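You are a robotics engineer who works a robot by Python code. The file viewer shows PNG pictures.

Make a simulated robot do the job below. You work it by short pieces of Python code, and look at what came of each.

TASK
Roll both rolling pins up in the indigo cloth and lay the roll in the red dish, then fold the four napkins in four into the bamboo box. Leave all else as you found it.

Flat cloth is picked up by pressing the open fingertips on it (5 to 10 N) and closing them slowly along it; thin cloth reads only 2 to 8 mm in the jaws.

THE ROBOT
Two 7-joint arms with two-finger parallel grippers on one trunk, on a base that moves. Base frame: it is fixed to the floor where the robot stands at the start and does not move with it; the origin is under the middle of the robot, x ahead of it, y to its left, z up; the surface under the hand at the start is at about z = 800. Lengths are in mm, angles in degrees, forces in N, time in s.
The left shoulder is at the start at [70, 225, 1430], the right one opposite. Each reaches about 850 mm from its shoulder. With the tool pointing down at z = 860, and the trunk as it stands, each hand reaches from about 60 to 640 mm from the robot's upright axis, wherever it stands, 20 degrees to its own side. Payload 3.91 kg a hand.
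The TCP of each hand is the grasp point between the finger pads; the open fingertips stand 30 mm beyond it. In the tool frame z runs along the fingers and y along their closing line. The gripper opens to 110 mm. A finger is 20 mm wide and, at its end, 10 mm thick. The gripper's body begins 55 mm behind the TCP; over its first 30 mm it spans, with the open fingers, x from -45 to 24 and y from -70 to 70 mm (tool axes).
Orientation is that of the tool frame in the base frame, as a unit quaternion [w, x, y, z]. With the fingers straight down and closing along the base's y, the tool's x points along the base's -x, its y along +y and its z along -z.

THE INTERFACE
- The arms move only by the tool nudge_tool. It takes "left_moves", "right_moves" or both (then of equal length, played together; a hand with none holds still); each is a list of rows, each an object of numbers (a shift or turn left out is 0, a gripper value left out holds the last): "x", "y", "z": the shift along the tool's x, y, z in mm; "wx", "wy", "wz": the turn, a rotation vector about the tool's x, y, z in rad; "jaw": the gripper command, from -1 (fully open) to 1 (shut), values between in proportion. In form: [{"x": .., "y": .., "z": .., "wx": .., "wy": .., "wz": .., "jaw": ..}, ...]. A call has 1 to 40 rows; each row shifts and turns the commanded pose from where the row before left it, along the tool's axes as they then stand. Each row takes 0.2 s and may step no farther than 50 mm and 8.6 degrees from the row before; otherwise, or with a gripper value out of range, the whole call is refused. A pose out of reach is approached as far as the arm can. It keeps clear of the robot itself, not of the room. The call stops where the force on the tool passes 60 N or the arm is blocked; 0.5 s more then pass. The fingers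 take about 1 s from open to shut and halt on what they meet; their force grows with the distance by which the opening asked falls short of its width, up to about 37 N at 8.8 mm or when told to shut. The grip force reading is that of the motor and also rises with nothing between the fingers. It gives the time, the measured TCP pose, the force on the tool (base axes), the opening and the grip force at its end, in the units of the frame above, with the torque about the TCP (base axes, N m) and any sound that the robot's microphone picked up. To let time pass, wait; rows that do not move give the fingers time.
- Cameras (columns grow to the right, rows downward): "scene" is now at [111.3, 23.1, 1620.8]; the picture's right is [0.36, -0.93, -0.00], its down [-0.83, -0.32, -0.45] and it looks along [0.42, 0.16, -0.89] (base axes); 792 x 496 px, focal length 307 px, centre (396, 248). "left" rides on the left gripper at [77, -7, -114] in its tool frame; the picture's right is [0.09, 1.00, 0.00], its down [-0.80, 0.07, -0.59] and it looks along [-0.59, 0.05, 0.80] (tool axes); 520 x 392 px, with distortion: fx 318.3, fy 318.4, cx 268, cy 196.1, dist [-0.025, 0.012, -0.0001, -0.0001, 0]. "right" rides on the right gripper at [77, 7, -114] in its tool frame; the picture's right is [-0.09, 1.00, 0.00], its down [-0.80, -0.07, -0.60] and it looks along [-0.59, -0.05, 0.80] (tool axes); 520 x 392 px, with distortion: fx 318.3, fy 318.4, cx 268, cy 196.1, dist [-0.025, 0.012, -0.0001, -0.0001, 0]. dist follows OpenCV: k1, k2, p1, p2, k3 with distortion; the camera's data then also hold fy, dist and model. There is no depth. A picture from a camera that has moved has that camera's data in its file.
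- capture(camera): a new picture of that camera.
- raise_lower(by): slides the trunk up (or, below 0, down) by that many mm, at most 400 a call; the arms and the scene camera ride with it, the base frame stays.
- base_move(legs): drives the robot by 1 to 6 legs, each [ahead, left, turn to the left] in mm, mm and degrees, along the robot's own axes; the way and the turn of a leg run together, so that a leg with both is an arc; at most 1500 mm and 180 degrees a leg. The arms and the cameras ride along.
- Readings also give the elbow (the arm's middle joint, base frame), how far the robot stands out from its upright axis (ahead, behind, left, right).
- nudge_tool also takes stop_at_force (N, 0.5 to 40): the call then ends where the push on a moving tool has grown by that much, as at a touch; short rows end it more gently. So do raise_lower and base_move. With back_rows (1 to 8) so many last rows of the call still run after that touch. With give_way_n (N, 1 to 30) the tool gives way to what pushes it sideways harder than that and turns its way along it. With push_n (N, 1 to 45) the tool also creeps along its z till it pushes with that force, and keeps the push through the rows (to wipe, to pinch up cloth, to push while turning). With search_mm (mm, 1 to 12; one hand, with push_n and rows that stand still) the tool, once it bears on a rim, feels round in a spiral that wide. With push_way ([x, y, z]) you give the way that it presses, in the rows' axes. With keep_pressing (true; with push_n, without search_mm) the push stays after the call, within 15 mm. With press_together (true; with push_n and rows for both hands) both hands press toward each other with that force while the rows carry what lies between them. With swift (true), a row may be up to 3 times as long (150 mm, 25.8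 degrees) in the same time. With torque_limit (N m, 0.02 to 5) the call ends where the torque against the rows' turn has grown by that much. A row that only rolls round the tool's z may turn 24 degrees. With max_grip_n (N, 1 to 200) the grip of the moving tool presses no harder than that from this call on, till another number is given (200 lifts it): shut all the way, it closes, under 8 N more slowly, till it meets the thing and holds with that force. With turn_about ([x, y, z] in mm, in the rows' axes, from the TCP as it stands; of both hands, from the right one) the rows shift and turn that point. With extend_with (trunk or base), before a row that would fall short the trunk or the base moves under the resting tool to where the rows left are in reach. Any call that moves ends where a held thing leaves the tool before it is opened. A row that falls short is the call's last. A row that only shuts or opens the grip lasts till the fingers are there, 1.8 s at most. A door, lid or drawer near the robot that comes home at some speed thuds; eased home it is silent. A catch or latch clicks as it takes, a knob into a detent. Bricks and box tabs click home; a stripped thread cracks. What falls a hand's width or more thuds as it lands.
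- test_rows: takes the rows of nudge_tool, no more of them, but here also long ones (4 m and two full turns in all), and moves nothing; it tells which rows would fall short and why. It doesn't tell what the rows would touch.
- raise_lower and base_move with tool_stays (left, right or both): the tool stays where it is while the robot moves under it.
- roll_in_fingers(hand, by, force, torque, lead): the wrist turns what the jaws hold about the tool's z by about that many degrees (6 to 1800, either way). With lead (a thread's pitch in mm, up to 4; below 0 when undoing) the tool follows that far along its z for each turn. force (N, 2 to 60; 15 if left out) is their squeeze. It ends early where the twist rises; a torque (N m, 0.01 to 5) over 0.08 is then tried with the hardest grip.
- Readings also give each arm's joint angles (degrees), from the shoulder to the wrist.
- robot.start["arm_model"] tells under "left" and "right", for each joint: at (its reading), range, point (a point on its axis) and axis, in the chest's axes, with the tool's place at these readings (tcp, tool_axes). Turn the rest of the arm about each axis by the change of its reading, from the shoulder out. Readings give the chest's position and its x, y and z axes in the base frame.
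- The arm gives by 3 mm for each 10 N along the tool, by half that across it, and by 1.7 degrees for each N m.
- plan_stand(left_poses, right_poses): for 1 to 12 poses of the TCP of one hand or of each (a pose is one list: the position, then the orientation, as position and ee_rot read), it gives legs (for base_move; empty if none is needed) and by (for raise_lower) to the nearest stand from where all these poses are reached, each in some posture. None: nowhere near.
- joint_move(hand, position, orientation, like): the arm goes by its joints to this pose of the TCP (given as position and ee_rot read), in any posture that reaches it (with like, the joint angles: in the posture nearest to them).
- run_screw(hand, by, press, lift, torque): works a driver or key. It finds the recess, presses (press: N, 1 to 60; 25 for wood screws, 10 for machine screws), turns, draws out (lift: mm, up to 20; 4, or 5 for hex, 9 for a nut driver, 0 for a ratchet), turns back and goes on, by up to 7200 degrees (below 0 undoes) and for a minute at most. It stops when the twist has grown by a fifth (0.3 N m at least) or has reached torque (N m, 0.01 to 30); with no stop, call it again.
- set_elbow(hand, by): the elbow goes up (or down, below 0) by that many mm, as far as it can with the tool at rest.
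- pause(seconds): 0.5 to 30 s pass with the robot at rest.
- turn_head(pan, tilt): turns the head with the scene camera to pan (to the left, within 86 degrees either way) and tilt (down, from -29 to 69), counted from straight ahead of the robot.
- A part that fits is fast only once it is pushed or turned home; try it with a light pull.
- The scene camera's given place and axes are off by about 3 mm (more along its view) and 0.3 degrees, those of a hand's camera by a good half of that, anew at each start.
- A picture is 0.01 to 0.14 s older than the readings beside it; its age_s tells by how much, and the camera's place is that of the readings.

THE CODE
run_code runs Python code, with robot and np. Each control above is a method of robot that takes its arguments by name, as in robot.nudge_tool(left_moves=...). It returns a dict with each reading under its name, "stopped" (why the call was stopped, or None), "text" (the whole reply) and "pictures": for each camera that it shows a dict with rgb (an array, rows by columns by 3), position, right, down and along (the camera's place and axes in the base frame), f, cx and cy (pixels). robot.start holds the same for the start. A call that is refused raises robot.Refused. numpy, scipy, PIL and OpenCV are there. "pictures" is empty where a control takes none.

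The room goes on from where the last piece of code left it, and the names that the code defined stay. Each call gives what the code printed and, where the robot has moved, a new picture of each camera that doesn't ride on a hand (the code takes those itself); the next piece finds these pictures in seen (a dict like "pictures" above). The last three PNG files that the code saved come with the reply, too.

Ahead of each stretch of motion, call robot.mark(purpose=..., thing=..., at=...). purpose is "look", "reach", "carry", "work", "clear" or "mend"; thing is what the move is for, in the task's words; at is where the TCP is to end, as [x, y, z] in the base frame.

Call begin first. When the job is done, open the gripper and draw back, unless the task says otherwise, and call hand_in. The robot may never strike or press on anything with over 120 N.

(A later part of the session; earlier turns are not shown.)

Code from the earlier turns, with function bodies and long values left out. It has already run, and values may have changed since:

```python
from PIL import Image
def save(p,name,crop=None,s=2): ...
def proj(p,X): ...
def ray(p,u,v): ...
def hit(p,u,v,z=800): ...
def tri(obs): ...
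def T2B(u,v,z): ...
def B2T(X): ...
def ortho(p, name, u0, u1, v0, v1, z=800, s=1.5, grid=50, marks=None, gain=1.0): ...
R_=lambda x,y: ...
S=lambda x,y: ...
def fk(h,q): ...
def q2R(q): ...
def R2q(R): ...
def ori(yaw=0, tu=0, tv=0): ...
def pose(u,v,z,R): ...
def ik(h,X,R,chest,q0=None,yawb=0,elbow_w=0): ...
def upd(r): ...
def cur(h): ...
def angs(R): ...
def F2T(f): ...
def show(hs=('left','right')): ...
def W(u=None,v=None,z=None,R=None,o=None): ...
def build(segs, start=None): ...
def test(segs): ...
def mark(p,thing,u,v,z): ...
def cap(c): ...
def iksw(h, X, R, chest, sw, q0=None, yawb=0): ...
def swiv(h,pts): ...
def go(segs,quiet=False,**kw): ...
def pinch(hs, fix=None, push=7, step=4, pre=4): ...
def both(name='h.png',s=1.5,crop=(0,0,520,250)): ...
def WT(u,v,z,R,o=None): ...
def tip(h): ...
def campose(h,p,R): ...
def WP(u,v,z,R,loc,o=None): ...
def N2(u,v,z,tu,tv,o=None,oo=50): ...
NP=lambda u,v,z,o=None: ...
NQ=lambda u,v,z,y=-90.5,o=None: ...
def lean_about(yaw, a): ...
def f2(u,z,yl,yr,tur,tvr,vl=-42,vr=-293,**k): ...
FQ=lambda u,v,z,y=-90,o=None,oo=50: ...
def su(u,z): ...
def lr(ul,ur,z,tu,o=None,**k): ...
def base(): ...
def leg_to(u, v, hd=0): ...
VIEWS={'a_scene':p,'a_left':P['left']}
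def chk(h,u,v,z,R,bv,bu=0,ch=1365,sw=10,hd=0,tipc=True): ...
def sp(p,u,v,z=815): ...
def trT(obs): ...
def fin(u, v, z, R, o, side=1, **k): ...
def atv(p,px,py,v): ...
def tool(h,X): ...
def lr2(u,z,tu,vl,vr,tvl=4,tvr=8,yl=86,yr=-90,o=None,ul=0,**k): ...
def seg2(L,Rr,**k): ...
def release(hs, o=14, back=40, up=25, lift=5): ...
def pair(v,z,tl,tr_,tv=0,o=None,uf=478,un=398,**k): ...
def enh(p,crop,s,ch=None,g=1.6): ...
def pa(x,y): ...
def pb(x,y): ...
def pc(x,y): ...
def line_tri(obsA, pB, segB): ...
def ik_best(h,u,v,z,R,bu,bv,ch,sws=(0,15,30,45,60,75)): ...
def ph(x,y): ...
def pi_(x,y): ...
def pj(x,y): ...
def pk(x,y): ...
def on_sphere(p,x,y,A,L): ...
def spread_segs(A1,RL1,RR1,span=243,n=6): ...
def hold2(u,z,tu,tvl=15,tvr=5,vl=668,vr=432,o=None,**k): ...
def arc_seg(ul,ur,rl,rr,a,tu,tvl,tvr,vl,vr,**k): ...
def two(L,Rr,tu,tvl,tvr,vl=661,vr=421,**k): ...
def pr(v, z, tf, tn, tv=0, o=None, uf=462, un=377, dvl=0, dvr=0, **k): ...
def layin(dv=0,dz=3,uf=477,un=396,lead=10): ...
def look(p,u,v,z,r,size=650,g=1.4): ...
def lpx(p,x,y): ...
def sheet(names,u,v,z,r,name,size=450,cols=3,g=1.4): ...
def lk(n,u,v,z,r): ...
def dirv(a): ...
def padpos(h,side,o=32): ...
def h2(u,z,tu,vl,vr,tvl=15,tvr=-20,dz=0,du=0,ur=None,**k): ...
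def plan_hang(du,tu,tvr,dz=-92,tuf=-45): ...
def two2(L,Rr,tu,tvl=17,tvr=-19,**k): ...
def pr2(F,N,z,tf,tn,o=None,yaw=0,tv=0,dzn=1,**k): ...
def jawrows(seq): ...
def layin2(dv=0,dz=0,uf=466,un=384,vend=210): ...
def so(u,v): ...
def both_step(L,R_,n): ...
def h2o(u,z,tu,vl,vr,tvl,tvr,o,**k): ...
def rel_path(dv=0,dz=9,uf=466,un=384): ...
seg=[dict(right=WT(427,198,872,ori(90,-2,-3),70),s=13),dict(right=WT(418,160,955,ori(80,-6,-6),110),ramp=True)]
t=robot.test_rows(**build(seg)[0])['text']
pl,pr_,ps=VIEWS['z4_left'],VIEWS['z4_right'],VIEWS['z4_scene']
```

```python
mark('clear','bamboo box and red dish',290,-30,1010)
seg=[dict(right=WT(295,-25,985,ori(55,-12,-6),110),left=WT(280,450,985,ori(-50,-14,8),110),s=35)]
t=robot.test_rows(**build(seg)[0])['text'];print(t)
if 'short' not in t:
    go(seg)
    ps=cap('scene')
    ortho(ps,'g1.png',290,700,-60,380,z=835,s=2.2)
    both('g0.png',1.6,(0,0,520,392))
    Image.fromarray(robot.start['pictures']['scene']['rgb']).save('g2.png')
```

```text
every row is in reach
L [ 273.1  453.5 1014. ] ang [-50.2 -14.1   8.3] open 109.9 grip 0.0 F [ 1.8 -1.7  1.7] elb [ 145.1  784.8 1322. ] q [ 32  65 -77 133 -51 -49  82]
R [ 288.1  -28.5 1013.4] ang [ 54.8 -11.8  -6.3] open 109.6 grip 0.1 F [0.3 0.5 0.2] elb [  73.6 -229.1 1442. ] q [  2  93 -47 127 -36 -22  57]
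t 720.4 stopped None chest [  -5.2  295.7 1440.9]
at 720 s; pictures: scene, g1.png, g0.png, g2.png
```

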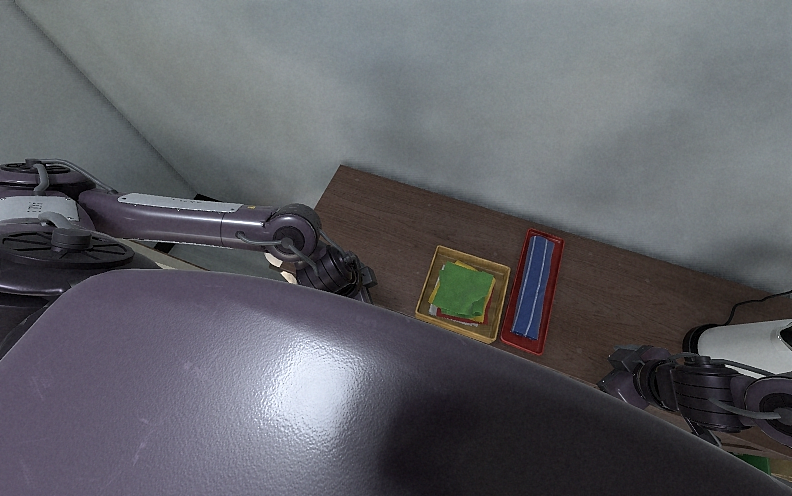

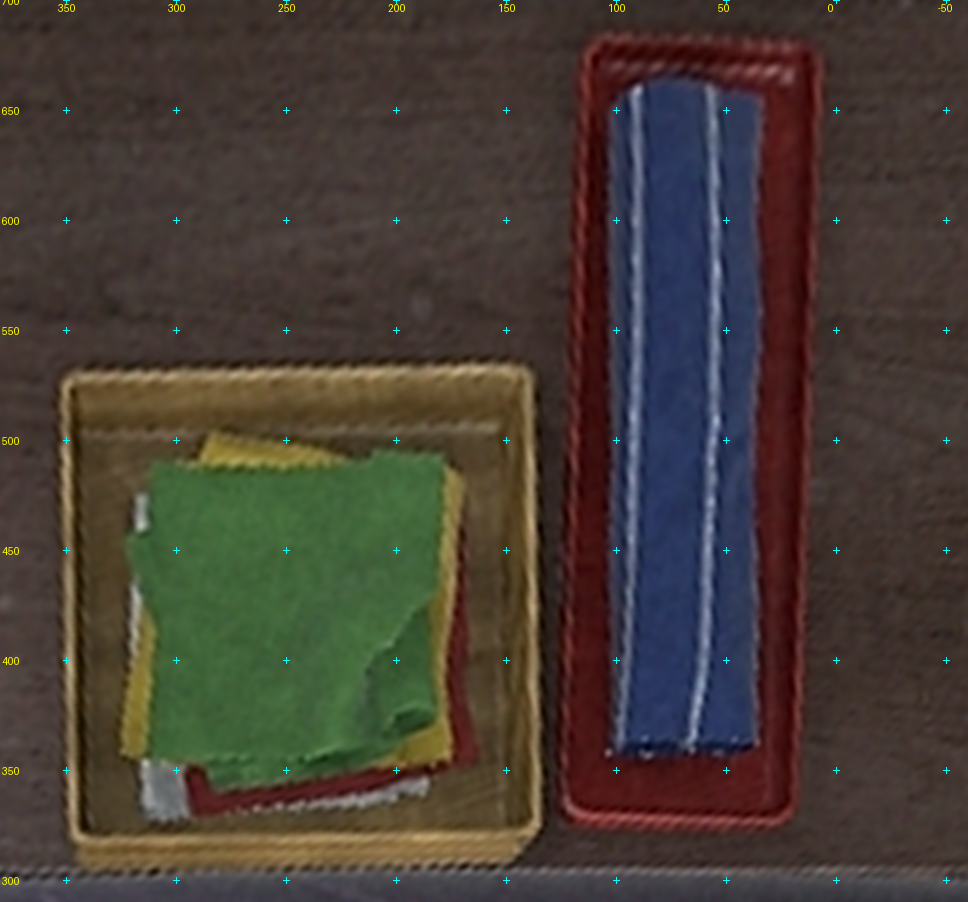

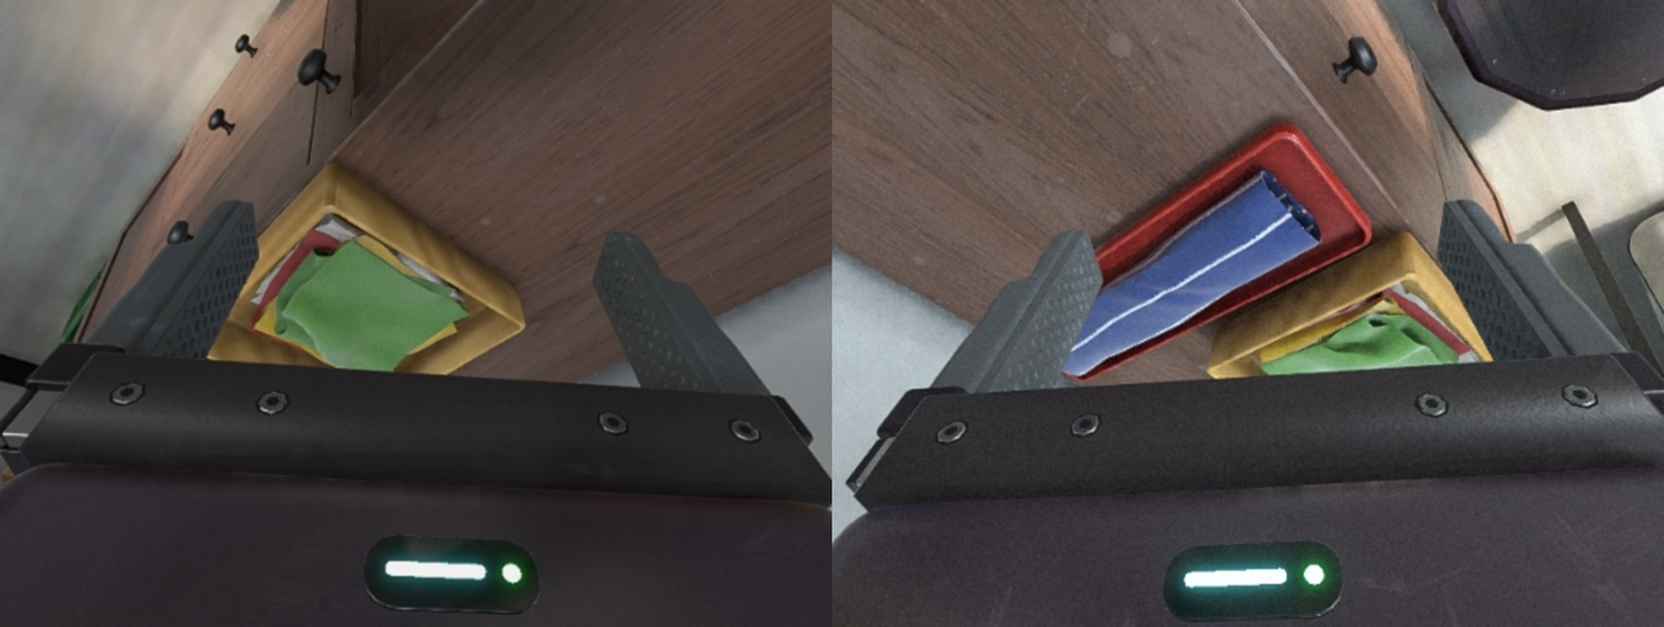

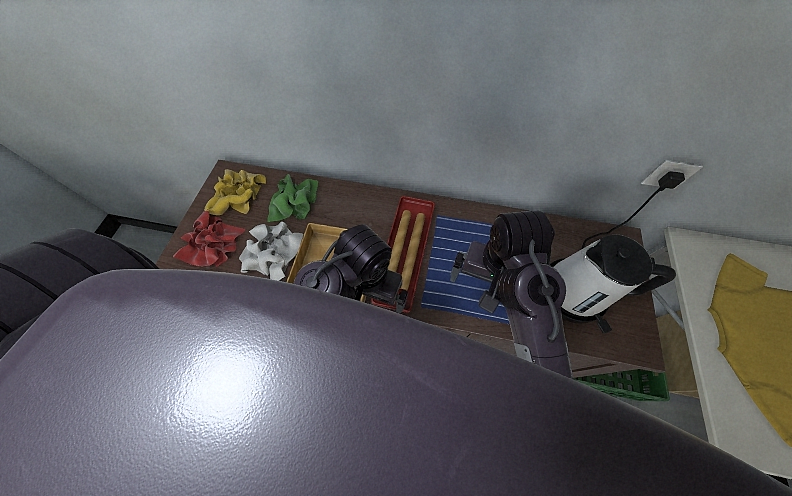

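```python
p0=robot.start['pictures']['scene']
ortho(p0,'g0.png',280,760,-560,400,z=830,s=1.3)
ortho(cap('scene'),'g1.png',280,760,-560,400,z=830,s=1.3)
```

```text
at 720 s; pictures: g0.png, g1.png
```

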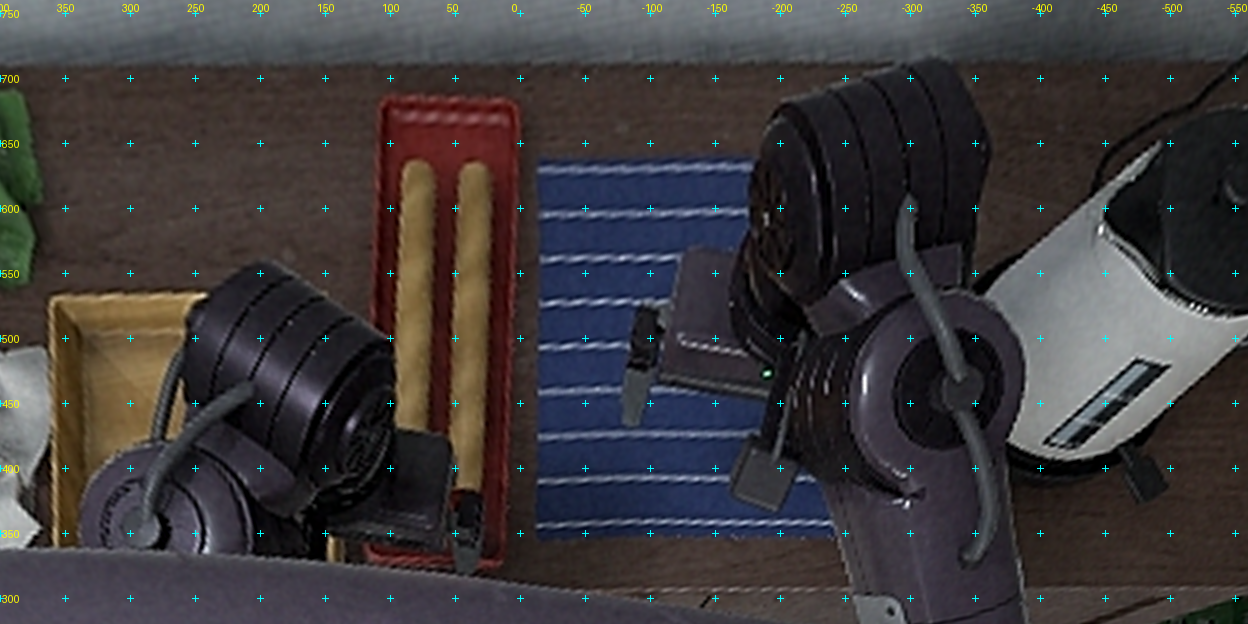

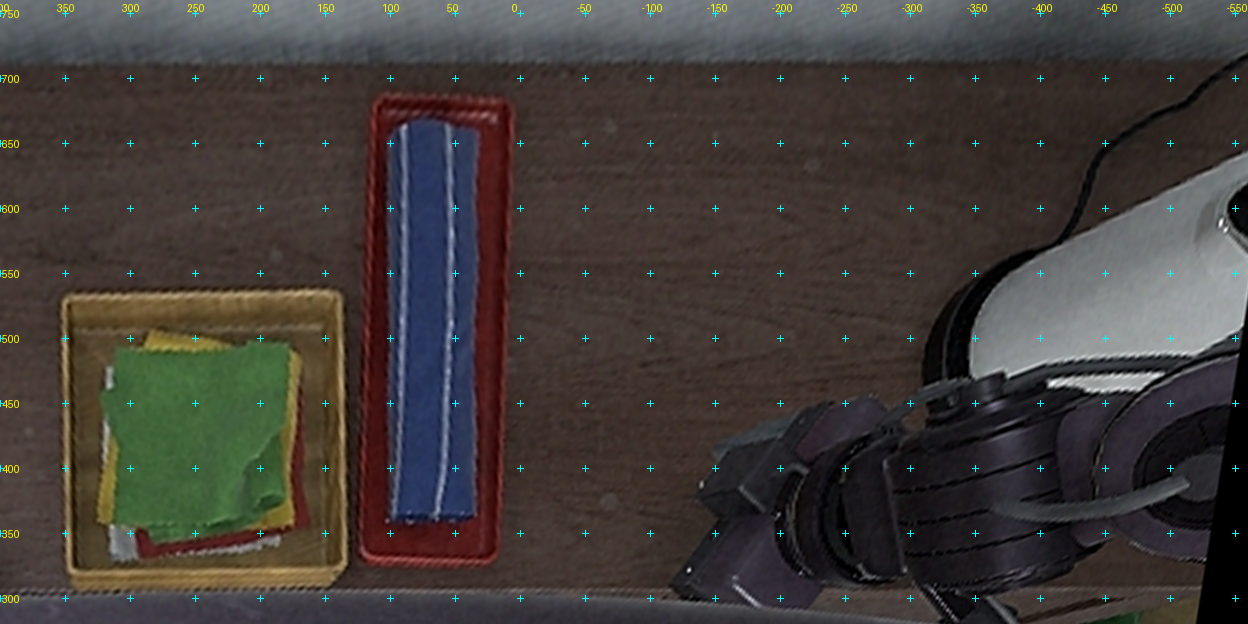

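Request:
hand_in()

```text
Handed in.
```

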